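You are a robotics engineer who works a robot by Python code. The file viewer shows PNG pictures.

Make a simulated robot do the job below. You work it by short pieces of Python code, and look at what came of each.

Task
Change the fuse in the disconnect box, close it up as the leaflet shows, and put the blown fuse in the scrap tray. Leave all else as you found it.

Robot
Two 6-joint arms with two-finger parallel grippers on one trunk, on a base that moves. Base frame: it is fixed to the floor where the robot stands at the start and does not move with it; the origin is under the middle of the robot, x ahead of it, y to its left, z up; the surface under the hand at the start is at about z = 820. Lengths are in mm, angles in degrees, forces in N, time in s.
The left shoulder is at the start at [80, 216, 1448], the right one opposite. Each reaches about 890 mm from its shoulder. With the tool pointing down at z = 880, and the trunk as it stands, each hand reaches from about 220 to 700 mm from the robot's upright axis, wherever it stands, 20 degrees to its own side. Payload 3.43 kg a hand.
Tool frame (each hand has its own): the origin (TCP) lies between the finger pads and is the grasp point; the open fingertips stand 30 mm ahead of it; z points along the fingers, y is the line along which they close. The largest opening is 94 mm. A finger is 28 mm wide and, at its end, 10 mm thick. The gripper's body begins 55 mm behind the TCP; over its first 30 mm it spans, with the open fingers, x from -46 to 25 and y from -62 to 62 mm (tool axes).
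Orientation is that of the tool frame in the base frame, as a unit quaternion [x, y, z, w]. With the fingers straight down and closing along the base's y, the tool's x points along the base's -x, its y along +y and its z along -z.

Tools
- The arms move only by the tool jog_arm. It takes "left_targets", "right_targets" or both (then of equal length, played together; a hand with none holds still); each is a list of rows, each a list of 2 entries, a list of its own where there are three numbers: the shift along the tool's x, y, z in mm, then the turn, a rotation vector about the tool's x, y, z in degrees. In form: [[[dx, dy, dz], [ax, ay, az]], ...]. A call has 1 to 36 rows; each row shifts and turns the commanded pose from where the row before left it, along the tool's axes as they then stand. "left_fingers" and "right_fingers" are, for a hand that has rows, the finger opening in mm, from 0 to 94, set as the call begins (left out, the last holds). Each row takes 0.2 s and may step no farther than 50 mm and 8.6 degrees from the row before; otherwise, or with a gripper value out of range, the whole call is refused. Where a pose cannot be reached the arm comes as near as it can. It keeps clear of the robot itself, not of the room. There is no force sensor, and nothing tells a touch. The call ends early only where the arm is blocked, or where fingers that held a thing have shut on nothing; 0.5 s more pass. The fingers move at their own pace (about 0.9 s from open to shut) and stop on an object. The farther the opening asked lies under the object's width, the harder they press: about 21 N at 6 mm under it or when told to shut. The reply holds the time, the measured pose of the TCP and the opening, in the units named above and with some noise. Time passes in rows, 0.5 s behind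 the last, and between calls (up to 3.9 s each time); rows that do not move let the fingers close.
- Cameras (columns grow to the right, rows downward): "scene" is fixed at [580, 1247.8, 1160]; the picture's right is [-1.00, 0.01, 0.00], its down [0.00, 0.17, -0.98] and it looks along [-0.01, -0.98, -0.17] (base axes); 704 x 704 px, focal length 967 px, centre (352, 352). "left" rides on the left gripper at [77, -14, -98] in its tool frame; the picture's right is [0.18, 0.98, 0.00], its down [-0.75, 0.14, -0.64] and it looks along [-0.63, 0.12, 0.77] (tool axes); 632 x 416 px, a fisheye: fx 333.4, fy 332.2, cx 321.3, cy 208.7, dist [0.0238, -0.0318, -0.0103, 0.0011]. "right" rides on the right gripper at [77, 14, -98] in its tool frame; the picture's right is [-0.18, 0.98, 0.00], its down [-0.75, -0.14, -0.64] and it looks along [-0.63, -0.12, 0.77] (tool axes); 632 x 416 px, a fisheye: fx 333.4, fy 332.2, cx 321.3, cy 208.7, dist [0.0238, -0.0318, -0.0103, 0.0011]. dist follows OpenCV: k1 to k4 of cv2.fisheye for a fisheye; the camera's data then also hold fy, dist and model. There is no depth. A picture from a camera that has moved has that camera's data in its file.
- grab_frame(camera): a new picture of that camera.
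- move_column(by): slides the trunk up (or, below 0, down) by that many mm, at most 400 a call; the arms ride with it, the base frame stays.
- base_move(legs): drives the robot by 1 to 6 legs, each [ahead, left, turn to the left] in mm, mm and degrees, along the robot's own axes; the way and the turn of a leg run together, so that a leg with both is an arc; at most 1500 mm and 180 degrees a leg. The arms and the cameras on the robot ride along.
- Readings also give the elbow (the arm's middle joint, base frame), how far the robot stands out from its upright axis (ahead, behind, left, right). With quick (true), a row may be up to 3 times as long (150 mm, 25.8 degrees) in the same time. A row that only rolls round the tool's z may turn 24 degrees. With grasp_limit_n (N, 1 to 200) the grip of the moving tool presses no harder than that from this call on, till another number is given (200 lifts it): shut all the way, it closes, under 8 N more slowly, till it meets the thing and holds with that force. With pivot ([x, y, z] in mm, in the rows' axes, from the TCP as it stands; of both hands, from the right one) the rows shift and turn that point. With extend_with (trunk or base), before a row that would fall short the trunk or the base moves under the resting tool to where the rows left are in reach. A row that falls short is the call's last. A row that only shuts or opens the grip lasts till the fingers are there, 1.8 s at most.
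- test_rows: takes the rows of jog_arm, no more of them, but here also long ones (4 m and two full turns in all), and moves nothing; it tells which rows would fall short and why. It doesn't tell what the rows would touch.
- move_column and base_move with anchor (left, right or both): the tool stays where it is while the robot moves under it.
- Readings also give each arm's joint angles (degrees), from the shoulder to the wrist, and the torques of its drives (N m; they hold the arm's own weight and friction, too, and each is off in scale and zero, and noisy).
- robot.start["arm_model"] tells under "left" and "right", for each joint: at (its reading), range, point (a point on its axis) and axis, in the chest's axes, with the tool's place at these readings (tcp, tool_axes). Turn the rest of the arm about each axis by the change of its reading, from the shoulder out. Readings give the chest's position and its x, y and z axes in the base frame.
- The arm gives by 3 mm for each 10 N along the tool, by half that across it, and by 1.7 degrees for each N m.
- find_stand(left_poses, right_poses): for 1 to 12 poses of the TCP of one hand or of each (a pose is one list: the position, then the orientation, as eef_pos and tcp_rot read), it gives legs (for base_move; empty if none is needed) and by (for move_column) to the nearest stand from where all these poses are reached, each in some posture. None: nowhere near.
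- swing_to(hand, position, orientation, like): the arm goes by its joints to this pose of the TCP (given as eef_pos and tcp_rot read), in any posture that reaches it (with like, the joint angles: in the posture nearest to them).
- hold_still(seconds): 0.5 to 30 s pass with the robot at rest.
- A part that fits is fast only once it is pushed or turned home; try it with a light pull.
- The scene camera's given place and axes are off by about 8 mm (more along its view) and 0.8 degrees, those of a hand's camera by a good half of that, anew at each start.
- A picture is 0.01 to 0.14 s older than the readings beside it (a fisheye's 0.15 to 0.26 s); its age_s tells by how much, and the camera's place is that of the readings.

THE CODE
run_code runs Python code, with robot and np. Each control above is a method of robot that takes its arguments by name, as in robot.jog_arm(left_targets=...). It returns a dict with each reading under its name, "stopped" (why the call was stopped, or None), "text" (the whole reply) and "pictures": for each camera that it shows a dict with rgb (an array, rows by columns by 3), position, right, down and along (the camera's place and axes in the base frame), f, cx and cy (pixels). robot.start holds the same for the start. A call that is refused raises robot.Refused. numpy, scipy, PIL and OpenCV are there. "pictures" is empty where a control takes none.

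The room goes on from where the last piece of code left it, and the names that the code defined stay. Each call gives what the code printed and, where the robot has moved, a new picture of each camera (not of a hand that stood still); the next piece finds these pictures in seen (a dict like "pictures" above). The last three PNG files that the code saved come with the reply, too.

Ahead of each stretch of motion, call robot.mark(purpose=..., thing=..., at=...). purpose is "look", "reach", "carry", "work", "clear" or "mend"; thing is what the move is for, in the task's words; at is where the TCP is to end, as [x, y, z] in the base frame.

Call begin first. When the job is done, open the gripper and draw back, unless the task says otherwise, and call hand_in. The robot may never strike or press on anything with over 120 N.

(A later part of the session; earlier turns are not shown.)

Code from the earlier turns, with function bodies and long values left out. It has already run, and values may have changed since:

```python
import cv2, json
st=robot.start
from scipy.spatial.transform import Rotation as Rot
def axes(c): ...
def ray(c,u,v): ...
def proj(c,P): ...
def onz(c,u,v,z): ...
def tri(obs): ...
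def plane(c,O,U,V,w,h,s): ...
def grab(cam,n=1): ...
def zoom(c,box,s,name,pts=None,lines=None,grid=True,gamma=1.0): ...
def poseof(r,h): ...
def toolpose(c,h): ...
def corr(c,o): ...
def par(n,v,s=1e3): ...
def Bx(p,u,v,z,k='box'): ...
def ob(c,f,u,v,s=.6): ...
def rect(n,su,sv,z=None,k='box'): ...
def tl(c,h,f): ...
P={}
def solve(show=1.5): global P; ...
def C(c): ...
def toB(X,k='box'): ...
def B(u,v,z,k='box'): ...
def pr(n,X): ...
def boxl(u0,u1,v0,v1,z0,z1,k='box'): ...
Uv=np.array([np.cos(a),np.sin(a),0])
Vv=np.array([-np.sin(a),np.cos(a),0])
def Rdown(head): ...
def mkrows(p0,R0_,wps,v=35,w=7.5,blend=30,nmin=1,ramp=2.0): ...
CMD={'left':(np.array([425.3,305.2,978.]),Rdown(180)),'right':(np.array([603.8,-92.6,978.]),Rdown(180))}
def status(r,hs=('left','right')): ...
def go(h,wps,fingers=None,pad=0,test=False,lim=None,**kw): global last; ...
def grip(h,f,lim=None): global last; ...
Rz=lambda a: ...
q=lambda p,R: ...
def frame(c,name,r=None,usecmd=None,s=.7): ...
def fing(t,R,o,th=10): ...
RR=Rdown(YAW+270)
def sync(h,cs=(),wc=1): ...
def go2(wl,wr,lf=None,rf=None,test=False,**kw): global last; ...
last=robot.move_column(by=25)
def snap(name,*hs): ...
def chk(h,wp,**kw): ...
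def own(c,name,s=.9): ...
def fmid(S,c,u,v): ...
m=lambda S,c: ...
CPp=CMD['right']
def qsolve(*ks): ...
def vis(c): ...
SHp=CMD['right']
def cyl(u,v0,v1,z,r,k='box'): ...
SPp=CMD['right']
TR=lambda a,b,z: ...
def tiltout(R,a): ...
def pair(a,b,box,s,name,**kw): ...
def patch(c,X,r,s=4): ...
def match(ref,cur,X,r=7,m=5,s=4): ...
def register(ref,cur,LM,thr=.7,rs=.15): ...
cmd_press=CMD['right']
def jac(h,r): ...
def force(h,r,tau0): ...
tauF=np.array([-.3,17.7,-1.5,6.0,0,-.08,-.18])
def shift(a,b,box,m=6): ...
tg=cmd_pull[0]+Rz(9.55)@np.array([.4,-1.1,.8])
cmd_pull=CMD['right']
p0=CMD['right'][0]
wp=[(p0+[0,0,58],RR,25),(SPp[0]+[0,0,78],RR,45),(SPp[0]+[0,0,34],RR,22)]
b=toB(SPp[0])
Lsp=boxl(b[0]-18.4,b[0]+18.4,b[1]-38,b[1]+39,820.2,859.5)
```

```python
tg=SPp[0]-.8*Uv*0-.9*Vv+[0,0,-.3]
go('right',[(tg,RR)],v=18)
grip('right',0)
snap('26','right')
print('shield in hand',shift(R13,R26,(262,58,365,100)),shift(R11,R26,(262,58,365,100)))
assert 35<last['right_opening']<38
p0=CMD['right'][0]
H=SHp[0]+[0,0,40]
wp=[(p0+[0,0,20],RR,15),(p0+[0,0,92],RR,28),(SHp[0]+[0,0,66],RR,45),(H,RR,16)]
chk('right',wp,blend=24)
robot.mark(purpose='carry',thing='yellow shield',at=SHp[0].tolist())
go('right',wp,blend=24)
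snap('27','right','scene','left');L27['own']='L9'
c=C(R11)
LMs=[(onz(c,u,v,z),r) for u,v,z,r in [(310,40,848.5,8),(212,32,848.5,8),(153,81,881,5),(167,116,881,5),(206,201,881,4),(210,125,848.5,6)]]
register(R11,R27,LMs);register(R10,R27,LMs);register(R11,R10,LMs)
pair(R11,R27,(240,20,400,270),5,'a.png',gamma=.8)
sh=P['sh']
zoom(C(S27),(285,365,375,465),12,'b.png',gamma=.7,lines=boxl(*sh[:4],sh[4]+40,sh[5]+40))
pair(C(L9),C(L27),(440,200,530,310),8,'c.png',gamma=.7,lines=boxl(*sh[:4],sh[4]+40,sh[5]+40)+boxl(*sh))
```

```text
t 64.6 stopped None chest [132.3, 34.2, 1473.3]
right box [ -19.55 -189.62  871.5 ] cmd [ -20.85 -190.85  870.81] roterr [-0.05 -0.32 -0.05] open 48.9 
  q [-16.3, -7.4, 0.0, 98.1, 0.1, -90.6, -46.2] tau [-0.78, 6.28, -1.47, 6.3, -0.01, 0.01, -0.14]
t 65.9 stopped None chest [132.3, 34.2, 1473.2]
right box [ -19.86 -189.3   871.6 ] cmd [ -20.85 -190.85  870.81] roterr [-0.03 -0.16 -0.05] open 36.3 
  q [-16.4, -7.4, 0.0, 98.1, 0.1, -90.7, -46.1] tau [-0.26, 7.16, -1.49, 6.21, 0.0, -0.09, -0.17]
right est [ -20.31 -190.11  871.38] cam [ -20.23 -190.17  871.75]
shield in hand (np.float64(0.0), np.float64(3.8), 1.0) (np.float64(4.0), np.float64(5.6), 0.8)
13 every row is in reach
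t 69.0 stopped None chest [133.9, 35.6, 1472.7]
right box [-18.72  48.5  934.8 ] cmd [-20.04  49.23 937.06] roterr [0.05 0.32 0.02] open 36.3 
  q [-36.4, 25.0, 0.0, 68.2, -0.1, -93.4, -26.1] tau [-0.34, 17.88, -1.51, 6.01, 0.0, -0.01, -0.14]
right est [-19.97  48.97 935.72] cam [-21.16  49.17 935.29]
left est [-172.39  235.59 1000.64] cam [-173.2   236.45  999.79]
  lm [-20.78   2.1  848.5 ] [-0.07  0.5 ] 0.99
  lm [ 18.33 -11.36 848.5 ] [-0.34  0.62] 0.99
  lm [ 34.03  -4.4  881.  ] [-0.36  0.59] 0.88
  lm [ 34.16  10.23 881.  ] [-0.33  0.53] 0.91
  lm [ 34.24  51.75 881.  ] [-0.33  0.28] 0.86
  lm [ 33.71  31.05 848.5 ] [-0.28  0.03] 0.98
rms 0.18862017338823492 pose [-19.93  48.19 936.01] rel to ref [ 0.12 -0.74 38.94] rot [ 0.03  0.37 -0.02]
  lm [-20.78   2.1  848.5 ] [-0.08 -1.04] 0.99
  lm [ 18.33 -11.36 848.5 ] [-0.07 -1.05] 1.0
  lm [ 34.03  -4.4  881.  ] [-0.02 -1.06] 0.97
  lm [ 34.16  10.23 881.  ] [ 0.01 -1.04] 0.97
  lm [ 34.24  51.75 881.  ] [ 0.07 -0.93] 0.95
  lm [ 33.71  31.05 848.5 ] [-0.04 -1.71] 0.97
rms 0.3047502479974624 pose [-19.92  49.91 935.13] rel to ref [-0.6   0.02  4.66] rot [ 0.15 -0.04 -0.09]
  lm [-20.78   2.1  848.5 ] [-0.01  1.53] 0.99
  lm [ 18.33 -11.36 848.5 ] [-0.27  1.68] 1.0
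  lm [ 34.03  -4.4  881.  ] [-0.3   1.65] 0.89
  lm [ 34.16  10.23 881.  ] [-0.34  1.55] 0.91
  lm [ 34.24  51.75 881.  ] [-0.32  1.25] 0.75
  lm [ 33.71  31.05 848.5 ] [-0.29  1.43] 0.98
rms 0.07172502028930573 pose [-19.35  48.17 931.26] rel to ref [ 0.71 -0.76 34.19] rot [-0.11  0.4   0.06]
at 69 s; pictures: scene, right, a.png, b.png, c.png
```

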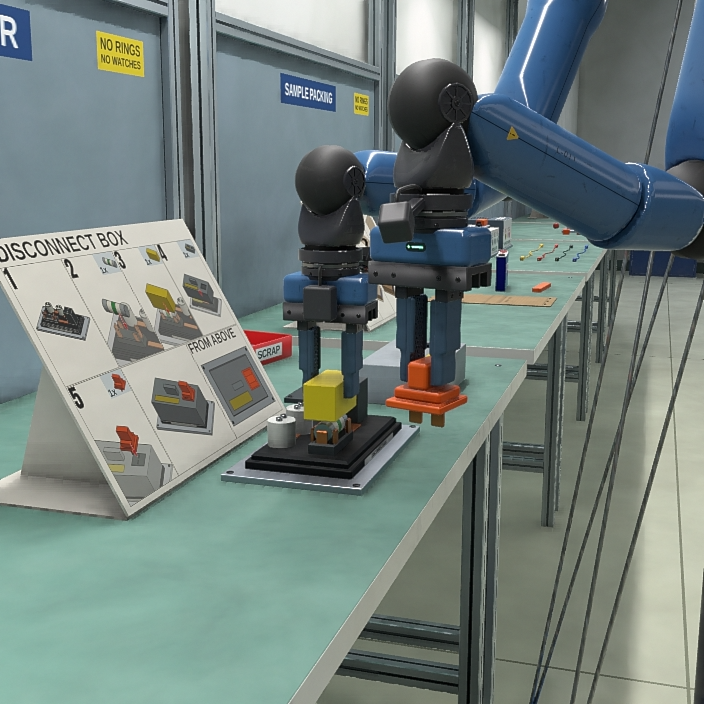

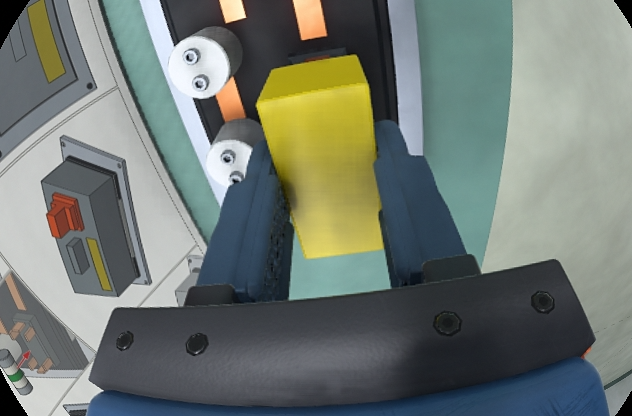

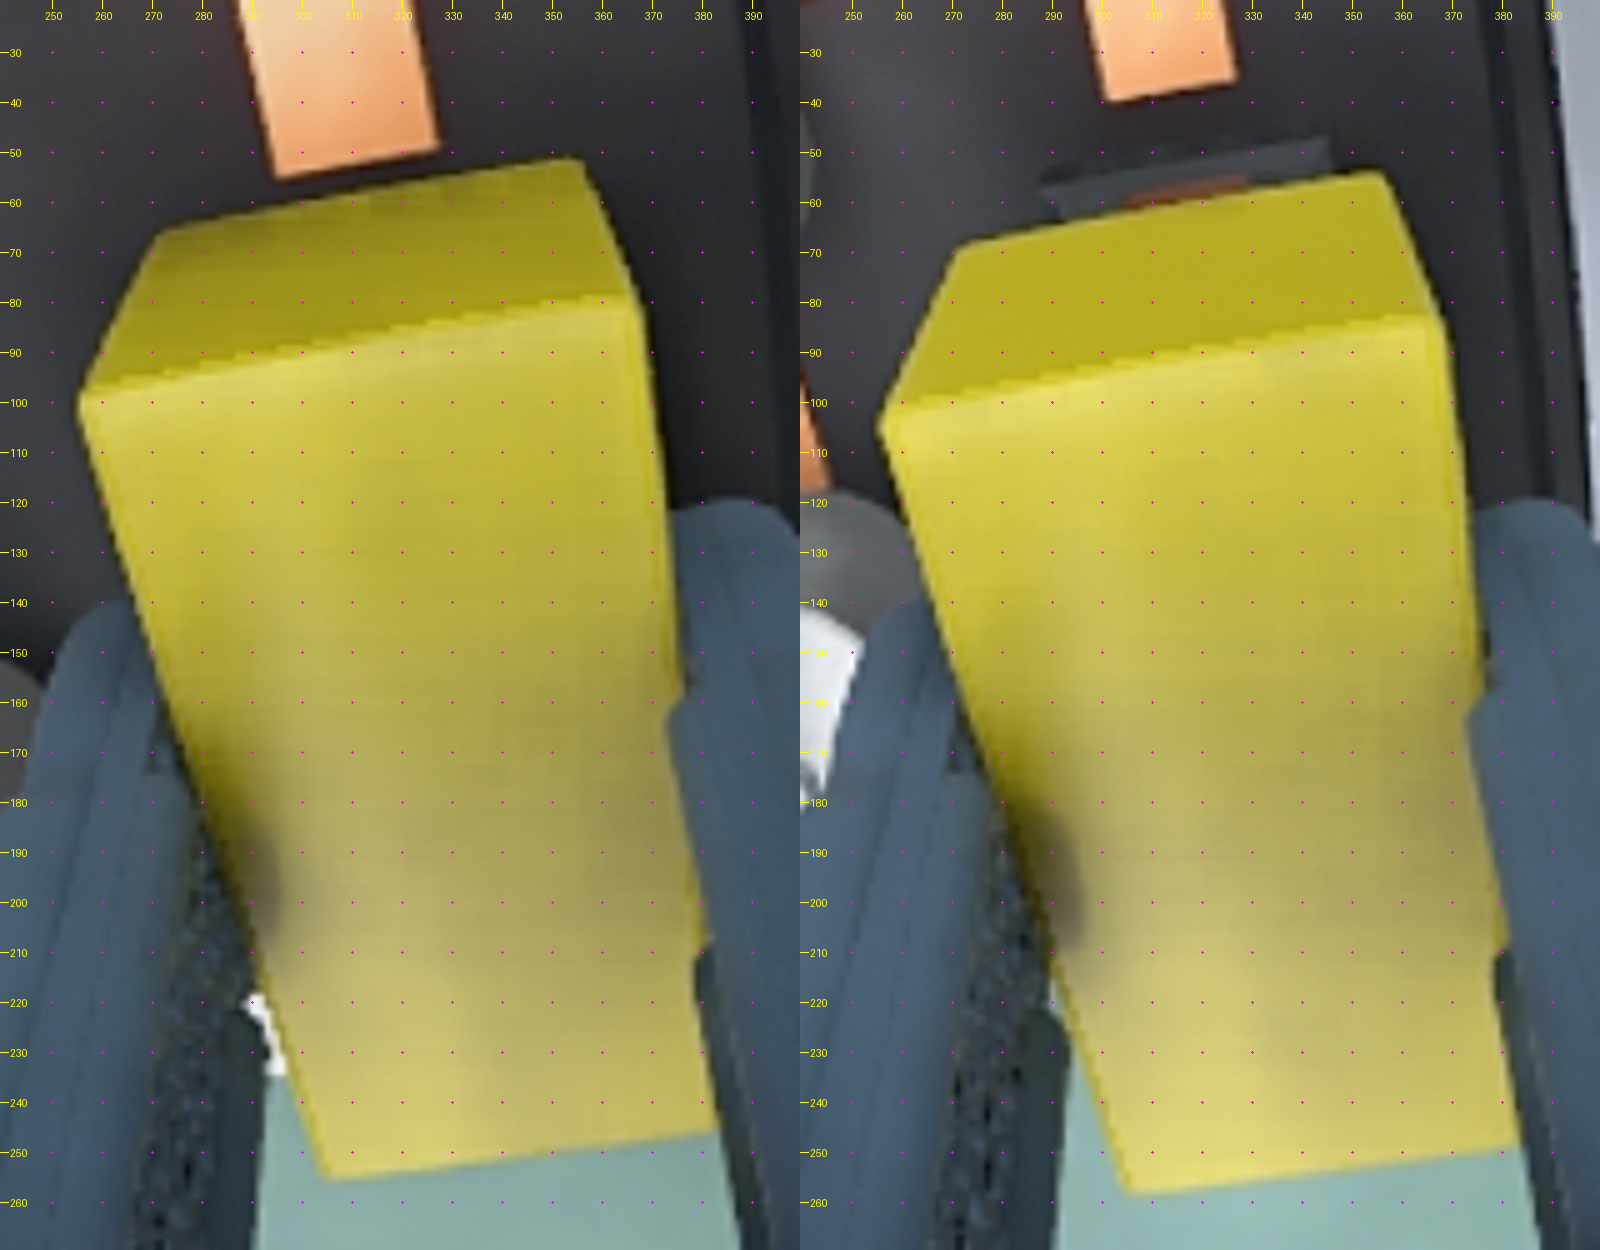

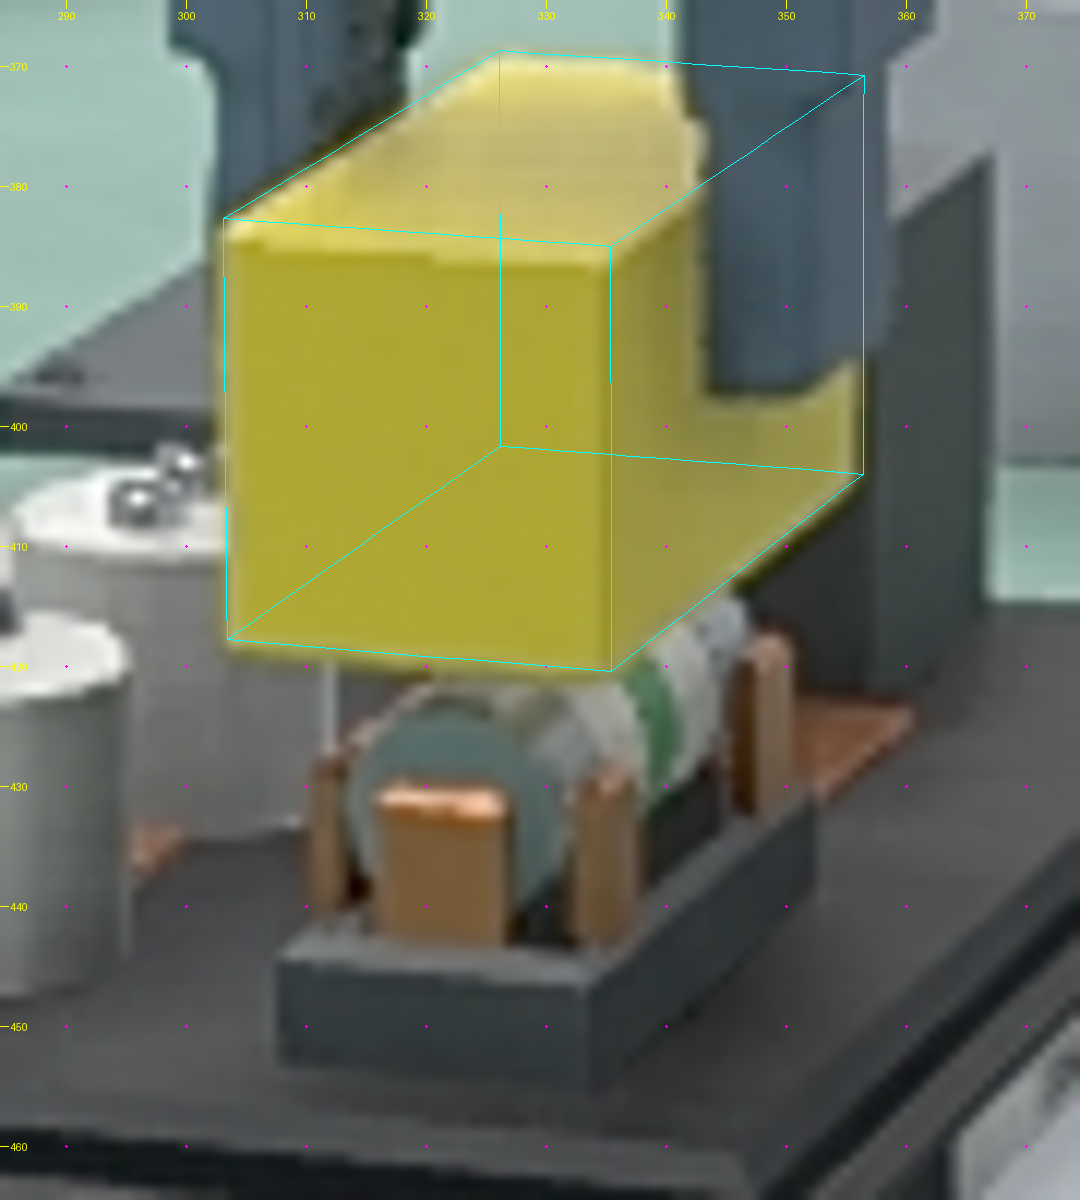

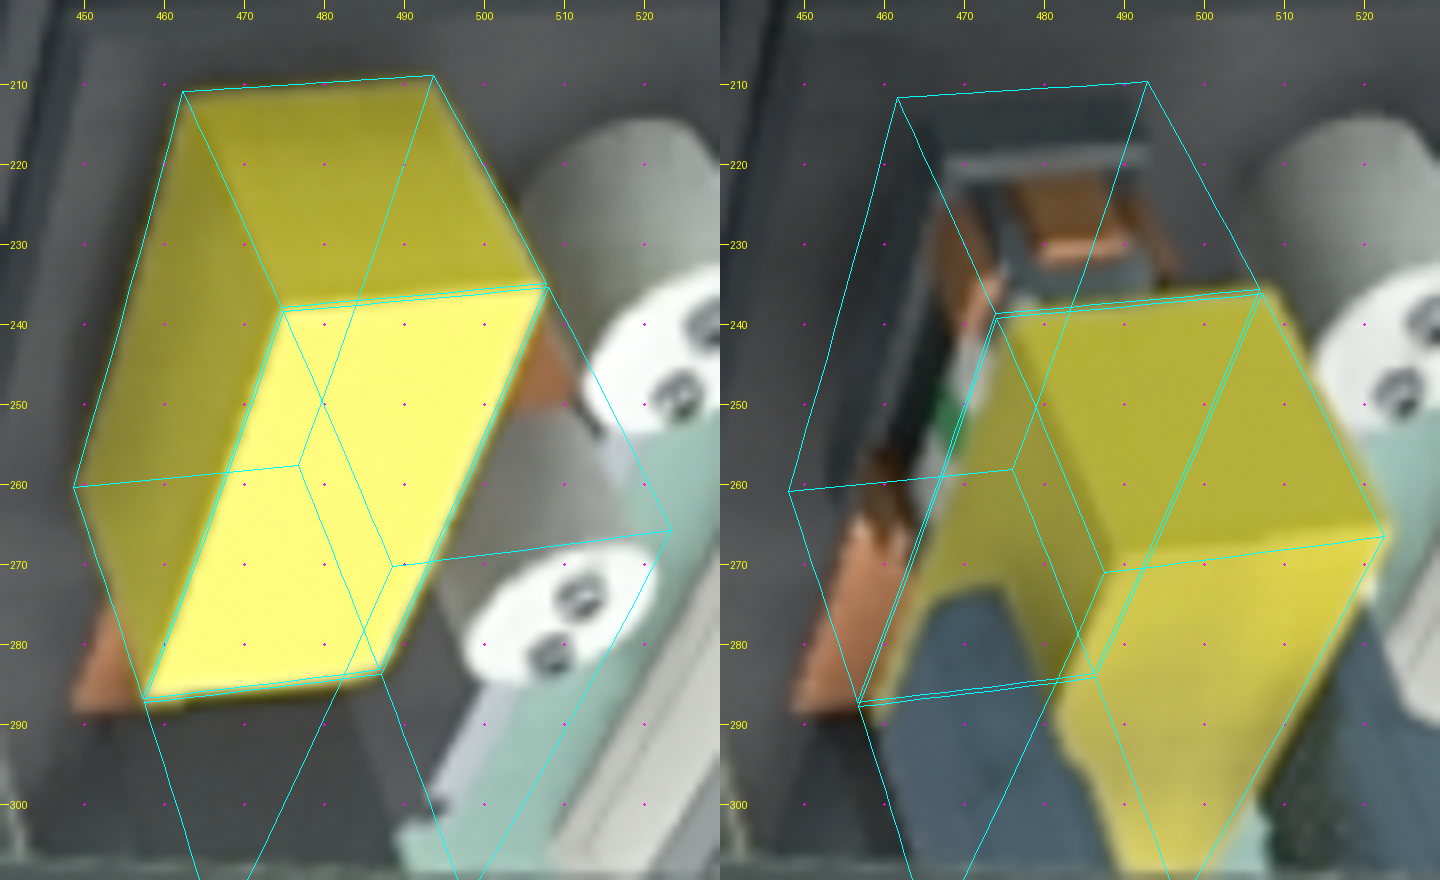

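```python
p0=CMD['right'][0]-.2*Uv-.3*Vv
tg=p0+[0,0,-44.7]
robot.mark(purpose='work',thing='yellow shield',at=tg.tolist())
go('right',[(p0+[0,0,-5],RR,9),(p0+[0,0,-24],RR,9),(tg,RR,6)],ramp=1,blend=2,pad=1)
cmd_press=CMD['right']
print('press',force('right',last,tauF))
snap('28','right','scene','left');L28['own']='L9'
print('shield in scene',shift(S11,S28,(299,412,340,460)),'in hand',shift(R27,R28,(262,70,365,110)))
pair(R11,R28,(240,20,400,200),5,'a.png',gamma=.8)
pair(S11,S28,(295,385,365,465),11,'b.png',gamma=.7)
```

```text
t 70.8 stopped None chest [130.5, 33.3, 1474.3]
right box [-20.84  48.23 897.1 ] cmd [-20.17  48.67 891.02] roterr [-0.03 -0.16 -0.14] open 36.3 
  q [-36.2, 25.9, 0.0, 59.4, 0.1, -85.3, -26.3] tau [-0.49, 12.35, -1.46, 3.44, 0.09, 0.57, -0.16]
press [  2.     1.96 -11.77]
right est [-20.71  48.81 894.7 ] cam [-21.11  49.54 895.97]
left est [-173.96  234.   1000.73] cam [-175.61  233.65 1000.64]
shield in scene (np.float64(0.0), np.float64(0.0), 1.0) in hand (np.float64(0.0), np.float64(0.0), 0.96)
at 71 s; pictures: scene, right, a.png, b.png
```

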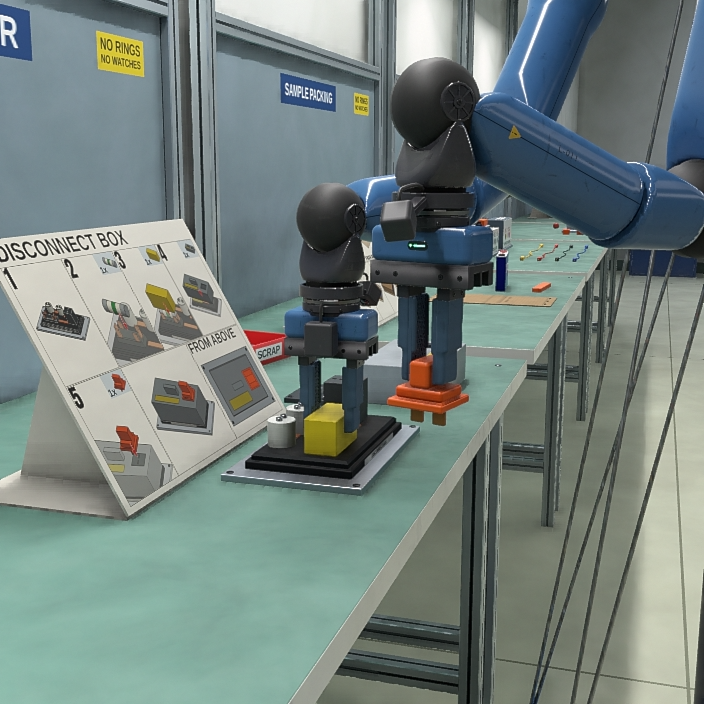

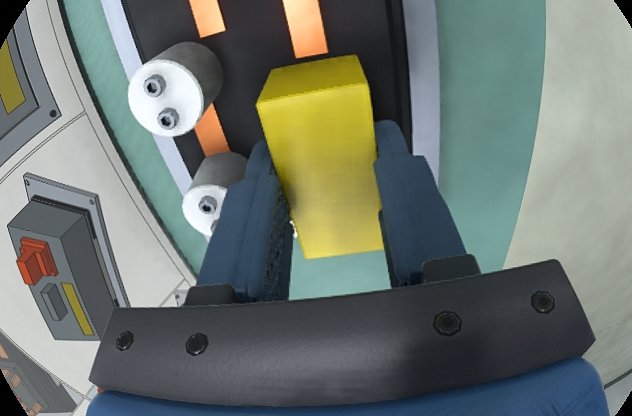

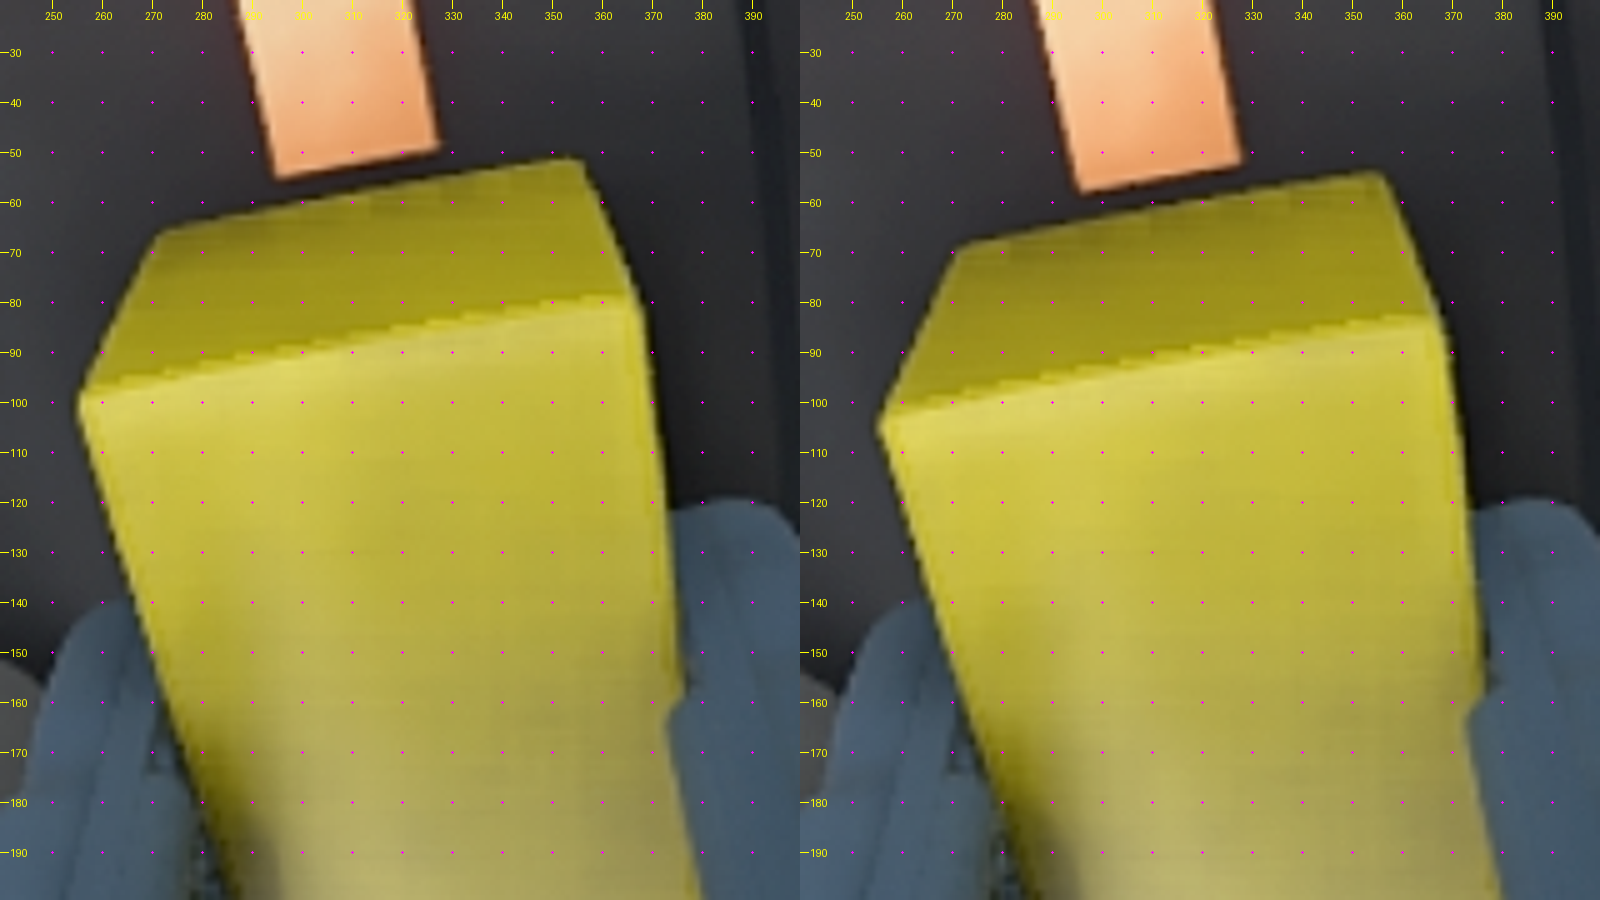

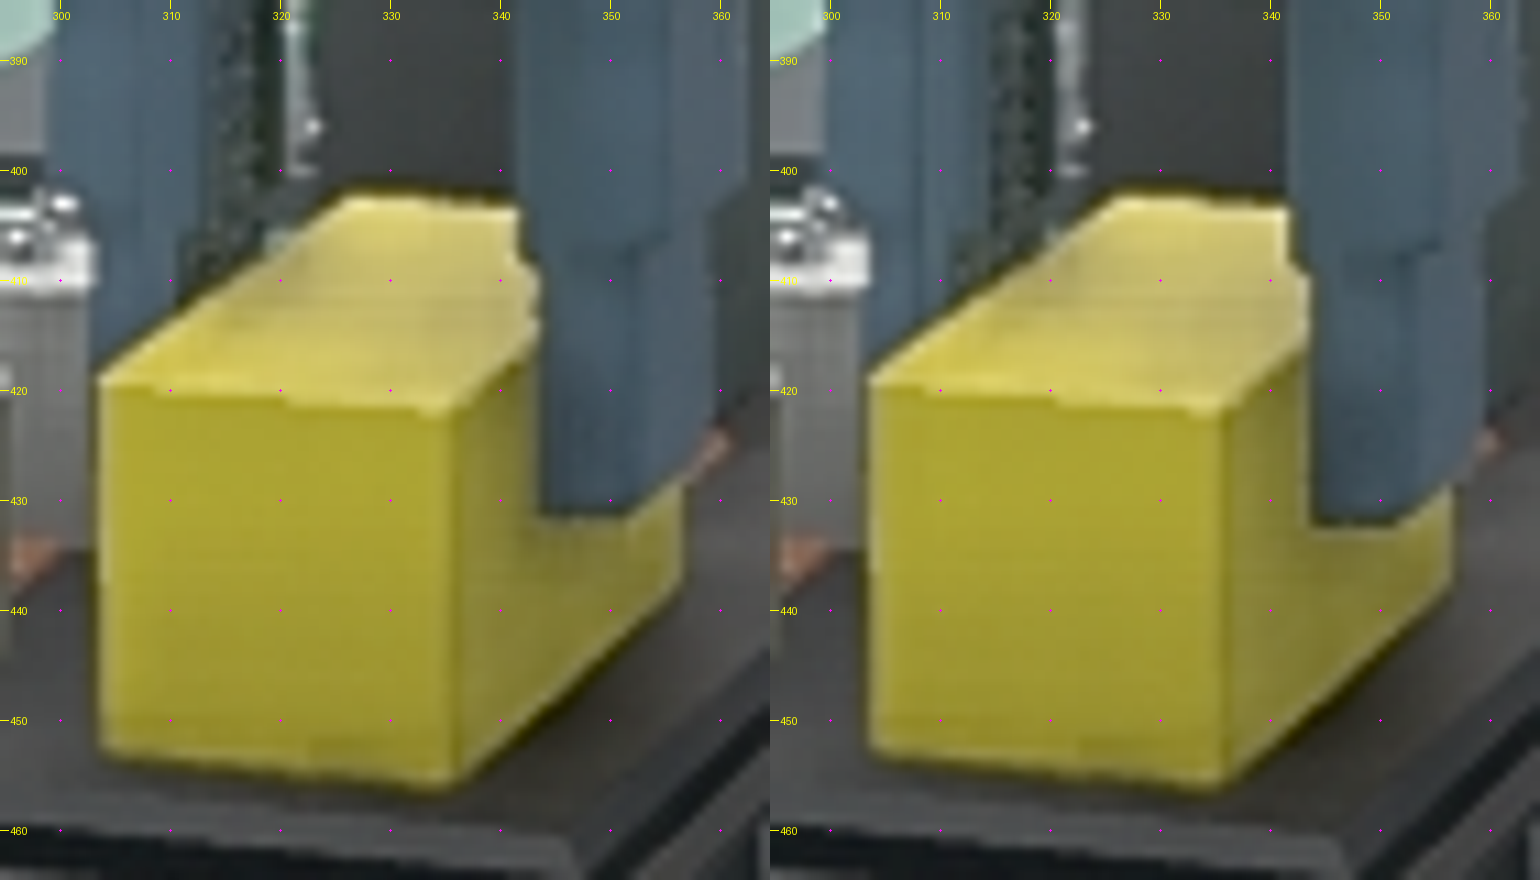

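```python
CMD['right']=cmd_press
tg=cmd_press[0]+[0,0,7.0]
robot.mark(purpose='work',thing='yellow shield (light pull)',at=tg.tolist())
go('right',[(tg,None)],v=3,ramp=0)
cmd_pull=CMD['right']
print('pull',force('right',last,tauF))
snap('29','right','scene')
print('shield in scene',shift(S28,S29,(299,412,340,460)),'in hand',shift(R28,R29,(262,70,365,110)),'bar',shift(R28,R29,(280,20,340,50)))
```

```text
t 71.6 stopped None chest [132.1, 34.4, 1473.8]
right box [-20.84  48.23 897.1 ] cmd [-20.17  48.67 898.02] roterr [ 0.07 -0.09 -0.14] open 36.3 
  q [-36.2, 25.6, 0.0, 60.1, 0.2, -85.6, -26.3] tau [0.8, 18.84, -1.57, 7.07, -0.3, 0.23, -0.19]
pull [ 1.92 -0.39  1.71]
right est [-20.69  48.81 897.02] cam [-21.07  49.54 895.94]
shield in scene (np.float64(0.0), np.float64(0.0), 1.0) in hand (np.float64(0.0), np.float64(0.0), 0.99) bar (np.float64(0.0), np.float64(0.0), 1.0)
at 72 s; pictures: scene
```

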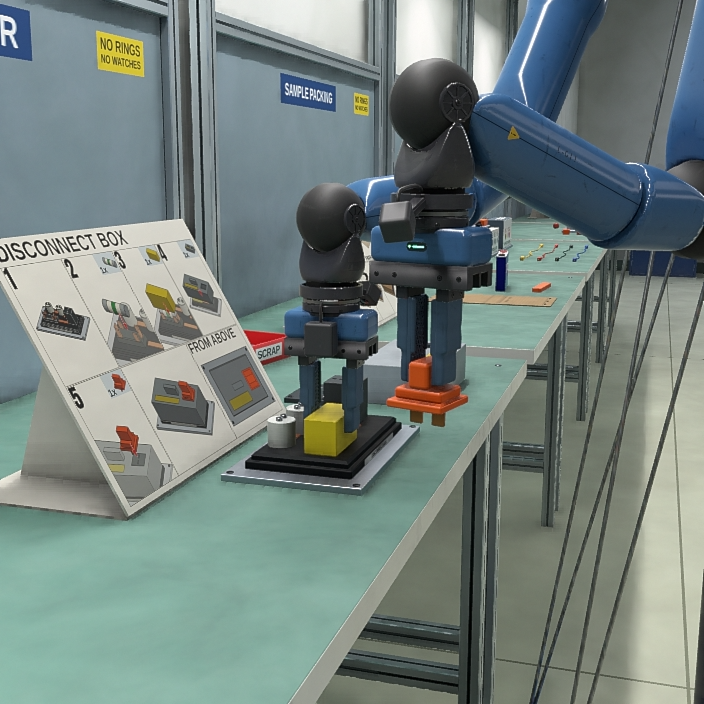

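```python
CMD['right']=cmd_pull
go('right',[(cmd_pull[0]+[-.3,0,.8],None)],v=3,ramp=0)
cmd_pull=CMD['right']
print('pull',force('right',last,tauF))
snap('29','right','scene')
print('shield in scene',shift(S28,S29,(299,412,340,460)),'in hand',shift(R28,R29,(262,70,365,110)),'bar',shift(R28,R29,(280,20,340,50)))
```

```text
t 71.9 stopped None chest [132.6, 34.6, 1473.9]
right box [-20.84  48.23 897.1 ] cmd [-20.46  48.57 898.82] roterr [-0.03 -0.16 -0.14] open 36.3 
  q [-36.3, 25.5, 0.0, 60.3, 0.1, -85.7, -26.3] tau [-0.41, 19.26, -1.52, 7.38, -0.11, -0.38, -0.16]
pull [-0.85 -1.09  5.32]
right est [-20.8   48.79 897.3 ] cam [-21.11  49.56 895.99]
shield in scene (np.float64(0.0), np.float64(0.0), 1.0) in hand (np.float64(0.2), np.float64(0.0), 0.99) bar (np.float64(0.0), np.float64(0.0), 1.0)
at 72 s; pictures: scene
```

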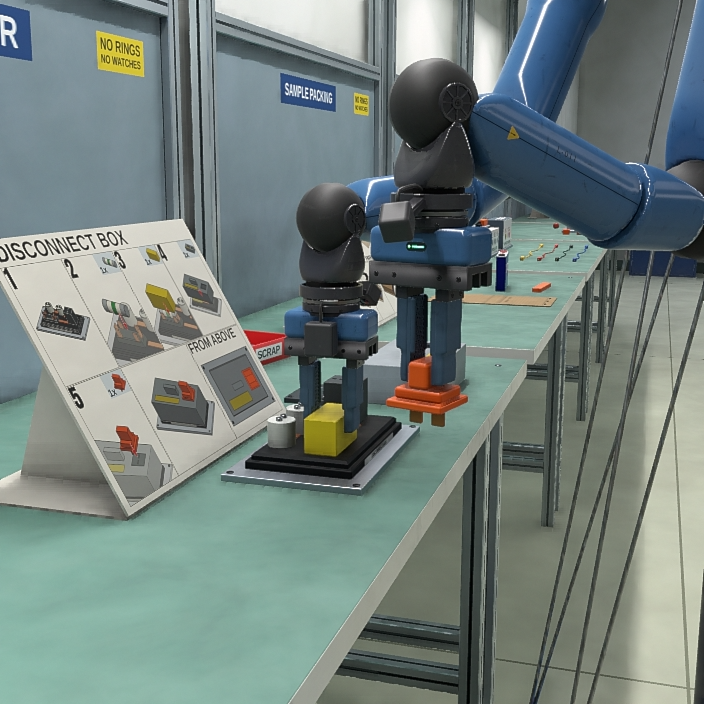

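```python
CMD['right']=cmd_pull
robot.mark(purpose='clear',thing='yellow shield',at=(cmd_pull[0]+[0,0,55]).tolist())
grip('right',49); sync('right',[last['pictures']['right']] if 'right' in last['pictures'] else [])
p0=CMD['right'][0]
wp=[(p0+[0,0,58],RR,25),(CPp[0]+[0,0,47]+25*Vv,RR,45),(CPp[0]+[0,0,33],RR,22)]
chk('right',wp,blend=26)
robot.mark(purpose='reach',thing='cover of the disconnect box',at=CPp[0].tolist())
go('right',wp,blend=26)
snap('30','right','scene')
c=C(R9)
LMc=[(onz(c,u,v,z),r) for u,v,z,r in [(248,60,878,6),(370,39,878,6),(441,90,878,6),(379,96,878,5),(424,125,878,5)]]
register(R9,R30,LMc)
print('shield',shift(S9,S30,(299,398,360,460)))
```

```text
t 72.9 stopped None chest [134.4, 34.1, 1473.3]
right box [-20.87  48.32 897.8 ] cmd [-20.46  48.57 898.82] roterr [ 0.07 -0.09 -0.14] open 49.4 
  q [-36.3, 25.5, 0.0, 60.6, 0.1, -86.0, -26.3] tau [-0.4, 16.92, -1.31, 5.82, 0.02, -0.1, -0.19]
15 every row is in reach
t 76.2 stopped None chest [134.4, 34.0, 1473.3]
right box [ -15.52 -357.29  946.3 ] cmd [ -16.5  -355.08  945.31] roterr [-0.03 -0.16 -0.14] open 49.4 
  q [15.8, -19.6, 0.0, 122.0, 0.3, -102.4, -78.3] tau [-0.82, 2.57, -1.43, 5.93, -0.09, 0.01, -0.13]
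right est [ -16.07 -356.34  946.15] cam [ -16.2  -356.65  946.84]
  lm [   5.96 -401.96  878.  ] None 0.0
  lm [ -40.68 -401.38  878.  ] None 0.0
  lm [ -67.33 -377.11  878.  ] None 0.0
  lm [ -41.41 -377.55  878.  ] None 0.0
  lm [ -59.55 -361.74  878.  ] [2.6  3.74] 0.63
code30:28: RuntimeWarning: Mean of empty slice.
  print('rms',np.sqrt((s.fun[:-6]**2).mean())*.4,'pose',toB(t2),'rel to ref',toB(t2)-toB(ref['tool'][0]),'rot',np.degrees(Rot.from_matrix(ref['tool'][1].T@R2_).as_rotvec()))
numpy/_core/_methods.py:144: RuntimeWarning: invalid value encountered in scalar divide
  ret = ret.dtype.type(ret / rcount)
rms nan pose [ -15.93 -356.76  946.43] rel to ref [ 1.25 -1.71 33.85] rot [-0.19 -0.11 -0.01]
shield (np.float64(0.0), np.float64(0.0), 1.0)
at 76 s; pictures: scene, right
```

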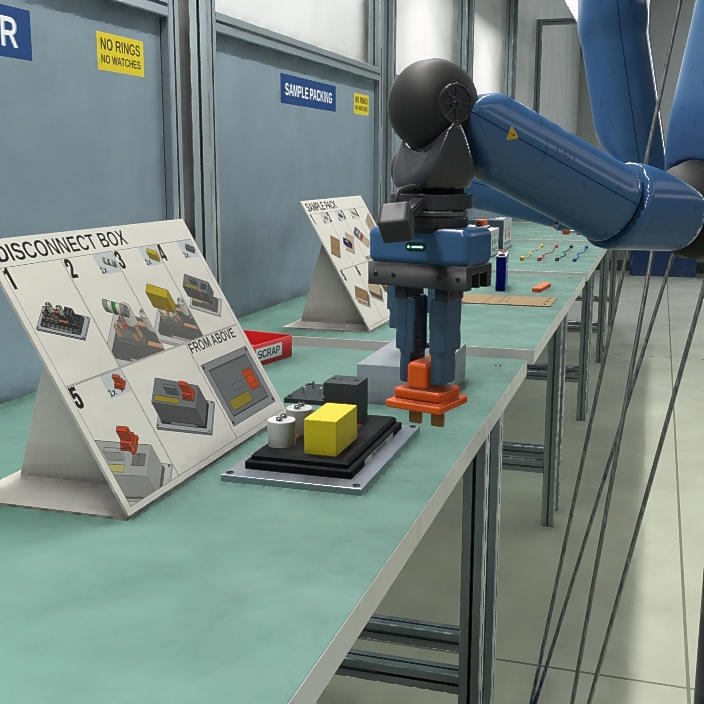

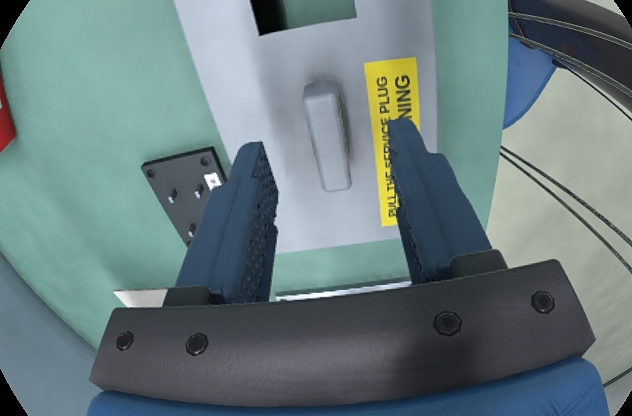

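```python
print('cover in scene',shift(S9,S30,(352,355,385,372)),shift(S10,S30,(368,350,385,372)))
for a,b in [((248,60),(259,35)),((370,39),(356.5,17)),((441,89),(416,57)),((378,95),(363,62.5))]:
    A=toB(onz(C(R9),*a,878));Bq=toB(onz(C(R30),*b,878));print(A,Bq-A)
for a,b in [((248,60),(258.5,28.5)),((370,39),(357,10.5)),((441,89),(418,51)),((378,95),(364.3,56.7))]:
    A=toB(onz(C(R7),*a,895));Bq=toB(onz(C(R6),*b,895));print(A,Bq-A)
for c in (R9,R30):
    print(proj(C(c),Bx(P,25.8,-41.7,828,'hold')),proj(C(c),Bx(P,-25.8,-41.7,828,'hold')))
pair(R9,R30,(120,0,460,260),3,'a.png')
```

```text
cover in scene (np.float64(0.0), np.float64(0.8), 0.99) (np.float64(0.0), np.float64(0.0), 1.0)
[   5.96 -401.96  878.  ] [ 1.58 -5.44  0.  ]
[ -40.68 -401.38  878.  ] [ 2.26 -5.9   0.  ]
[ -67.34 -377.55  878.  ] [ 2.73 -6.39  0.  ]
[ -41.05 -378.04  878.  ] [ 2.8  -6.25  0.  ]
[ 24.02 -44.33 895.  ] [ 0.23 -0.59  0.  ]
[-22.64 -43.73 895.  ] [ 0.5  -0.99  0.  ]
[-49.36 -19.85 895.  ] [ 0.37 -1.36  0.  ]
[-23.02 -20.36 895.  ] [ 0.73 -1.03  0.  ]
[138.67 202.5 ] [195.83 191.94]
[156.15 178.2 ] [210.08 166.92]
at 76 s; pictures: none, as the robot has not moved
```

```python
tg=CMD['right'][0]+1*Uv-3.8*Vv+[0,0,-34.8]
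go('right',[(tg,RR)],v=18)
grip('right',0)
snap('31','right')
print('cover in hand',shift(R7,R31,(385,80,450,120),12),shift(R8,R31,(385,80,450,120),12))
pair(R8,R31,(220,0,470,290),3,'b.png')
```

```text
t 77.5 stopped None chest [134.3, 33.9, 1473.3]
right box [ -15.88 -360.04  909.5 ] cmd [ -15.06 -360.14  911.35] roterr [ 0.07 -0.09 -0.14] open 49.4 
  q [16.5, -19.8, 0.0, 115.6, 0.2, -95.8, -79.0] tau [-0.78, 2.12, -1.49, 5.8, -0.02, -0.01, -0.13]
t 78.4 stopped None chest [134.3, 33.9, 1473.2]
right box [ -15.85 -359.5   909.  ] cmd [ -15.06 -360.14  911.35] roterr [-0.23  0.12 -0.14] open 15.6 
  q [16.0, -19.8, 0.0, 115.5, -0.3, -95.8, -78.5] tau [-0.33, 3.1, -1.5, 6.36, -0.05, -0.09, -0.18]
right est [ -15.63 -359.56  909.92] cam [ -15.97 -359.04  909.39]
cover in hand (np.float64(1.4), np.float64(11.8), 0.96) (np.float64(1.4), np.float64(11.8), 0.95)
at 78 s; pictures: scene, right, b.png
```

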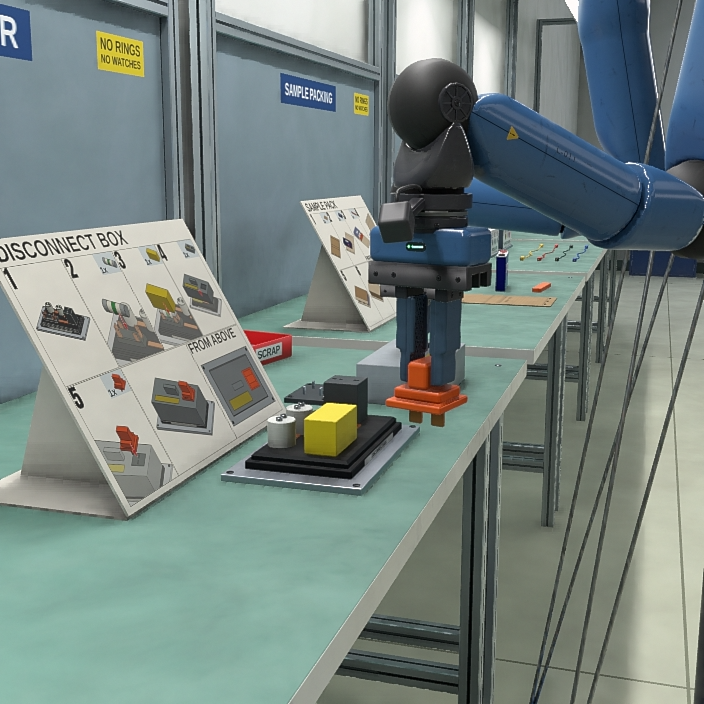

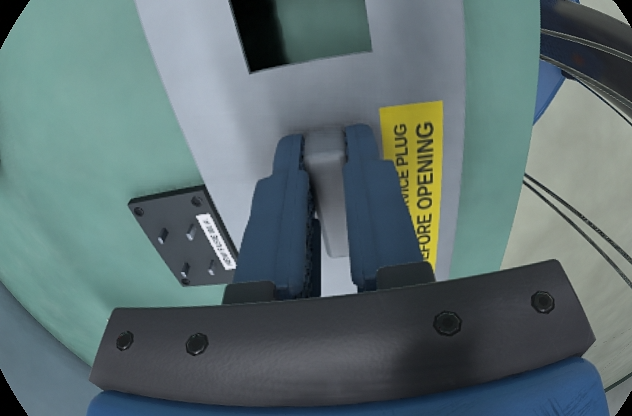

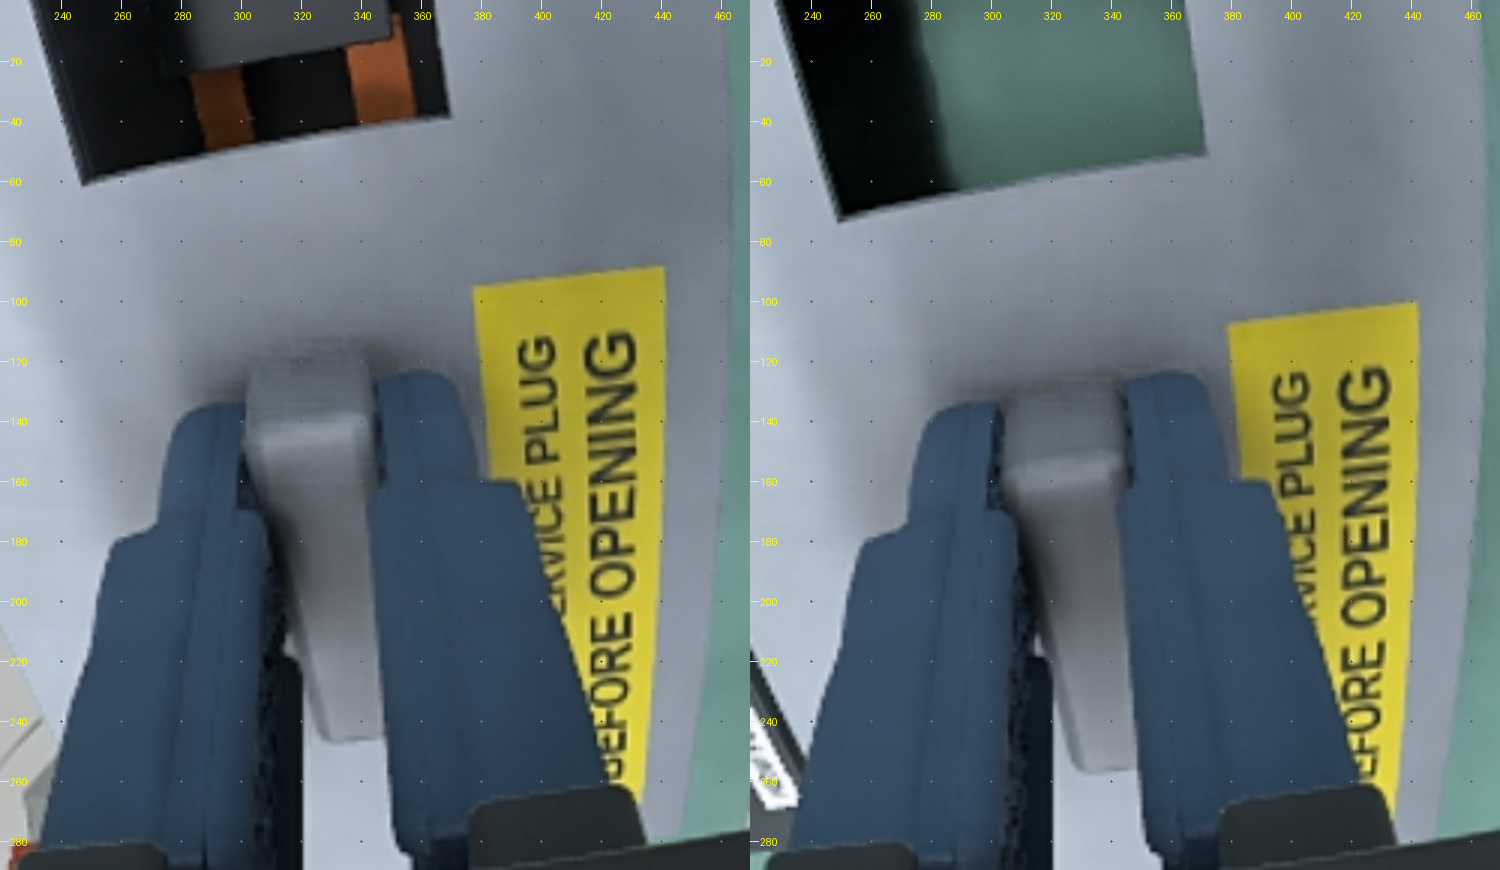

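```python
def inhand(ref,cur,pts,init):
    # pose of the hand relative to the held part, in the ref picture's world
    c=dict(ref);c['rgb']=cur['rgb'];c['position']=ref['position']+init;c['tool']=(ref['tool'][0]+init,ref['tool'][1])
    return register(ref,c,pts,rs=.3)
c=C(R7)
LMc=[(onz(c,u,v,z),r) for u,v,z,r in [(248,60,895,4),(370,39,895,4),(441,90,895,6),(379,96,895,5),(424,125,895,5),(425,185,895,5),(336,243,916,4)]]
pc=inhand(R7,R31,LMc,-4.3*Vv+[0,0,-1])
COV2=pc[0]
p0=CMD['right'][0]
wp=[(p0+[0,0,15],RR,12),(B(*toB(p0)[:2],1001),RR,25),(B(*toB(COV2)[:2],1001),RR,45),(COV2+[0,0,16],RR,14)]
chk('right',wp,blend=22)
assert np.linalg.norm(COV2-R7['tool'][0])<7
robot.mark(purpose='carry',thing='cover of the disconnect box',at=COV2.tolist())
go('right',wp,blend=22,pad=1)
snap('32','right','scene','left');L32['own']='L9'
cv_=P['cov'];Lc=boxl(-cv_[0],cv_[0],-cv_[1],cv_[1],P['zcb'][0]+16,cv_[2]+16)
zoom(C(S32),(230,340,420,490),8,'a.png',lines=Lc,gamma=.8)
pair(R7,R32,(220,0,470,130),3,'b.png',gamma=.6)
zoom(C(L32),(400,150,590,320),7,'c.png',lines=Lc+boxl(-80,80,-130,130,827,827),gamma=.7)
```

```text
lm [ 24.02 -44.33 895.  ] [-0.04  0.07] 0.91
  lm [-22.64 -43.73 895.  ] [0.05 0.23] 0.95
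  lm [-49.35 -19.41 895.  ] [-0.17  0.69] 0.95
  lm [-23.37 -19.87 895.  ] [-0.11  0.68] 0.96
  lm [-41.56  -4.02 895.  ] [-0.2   0.81] 0.97
  lm [-41.9   28.51 895.  ] [-0.2   1.28] 0.97
  lm [  3.96  38.12 916.  ] [0.16 1.82] 0.97
rms 0.2953483504533729 pose [  0.95  -1.61 927.65] rel to ref [-0.01 -4.18 -2.02] rot [-0.02  0.5  -0.09]
19 every row is in reach
t 82.6 stopped None chest [134.5, 34.0, 1473.2]
right box [  3.05  -0.36 942.9 ] cmd [  0.95  -1.61 943.65] roterr [ 0.07 -0.09  0.02] open 15.6 
  q [-31.2, 18.8, 0.0, 79.0, 0.1, -97.8, -31.3] tau [-0.72, 16.43, -1.47, 6.89, -0.01, 0.0, -0.13]
right est [  2.29  -1.16 943.42] cam [  2.87  -1.52 943.71]
left est [-173.39  234.78 1000.99] cam [-173.62  235.07 1000.14]
at 83 s; pictures: scene, right, a.png, b.png, c.png
```

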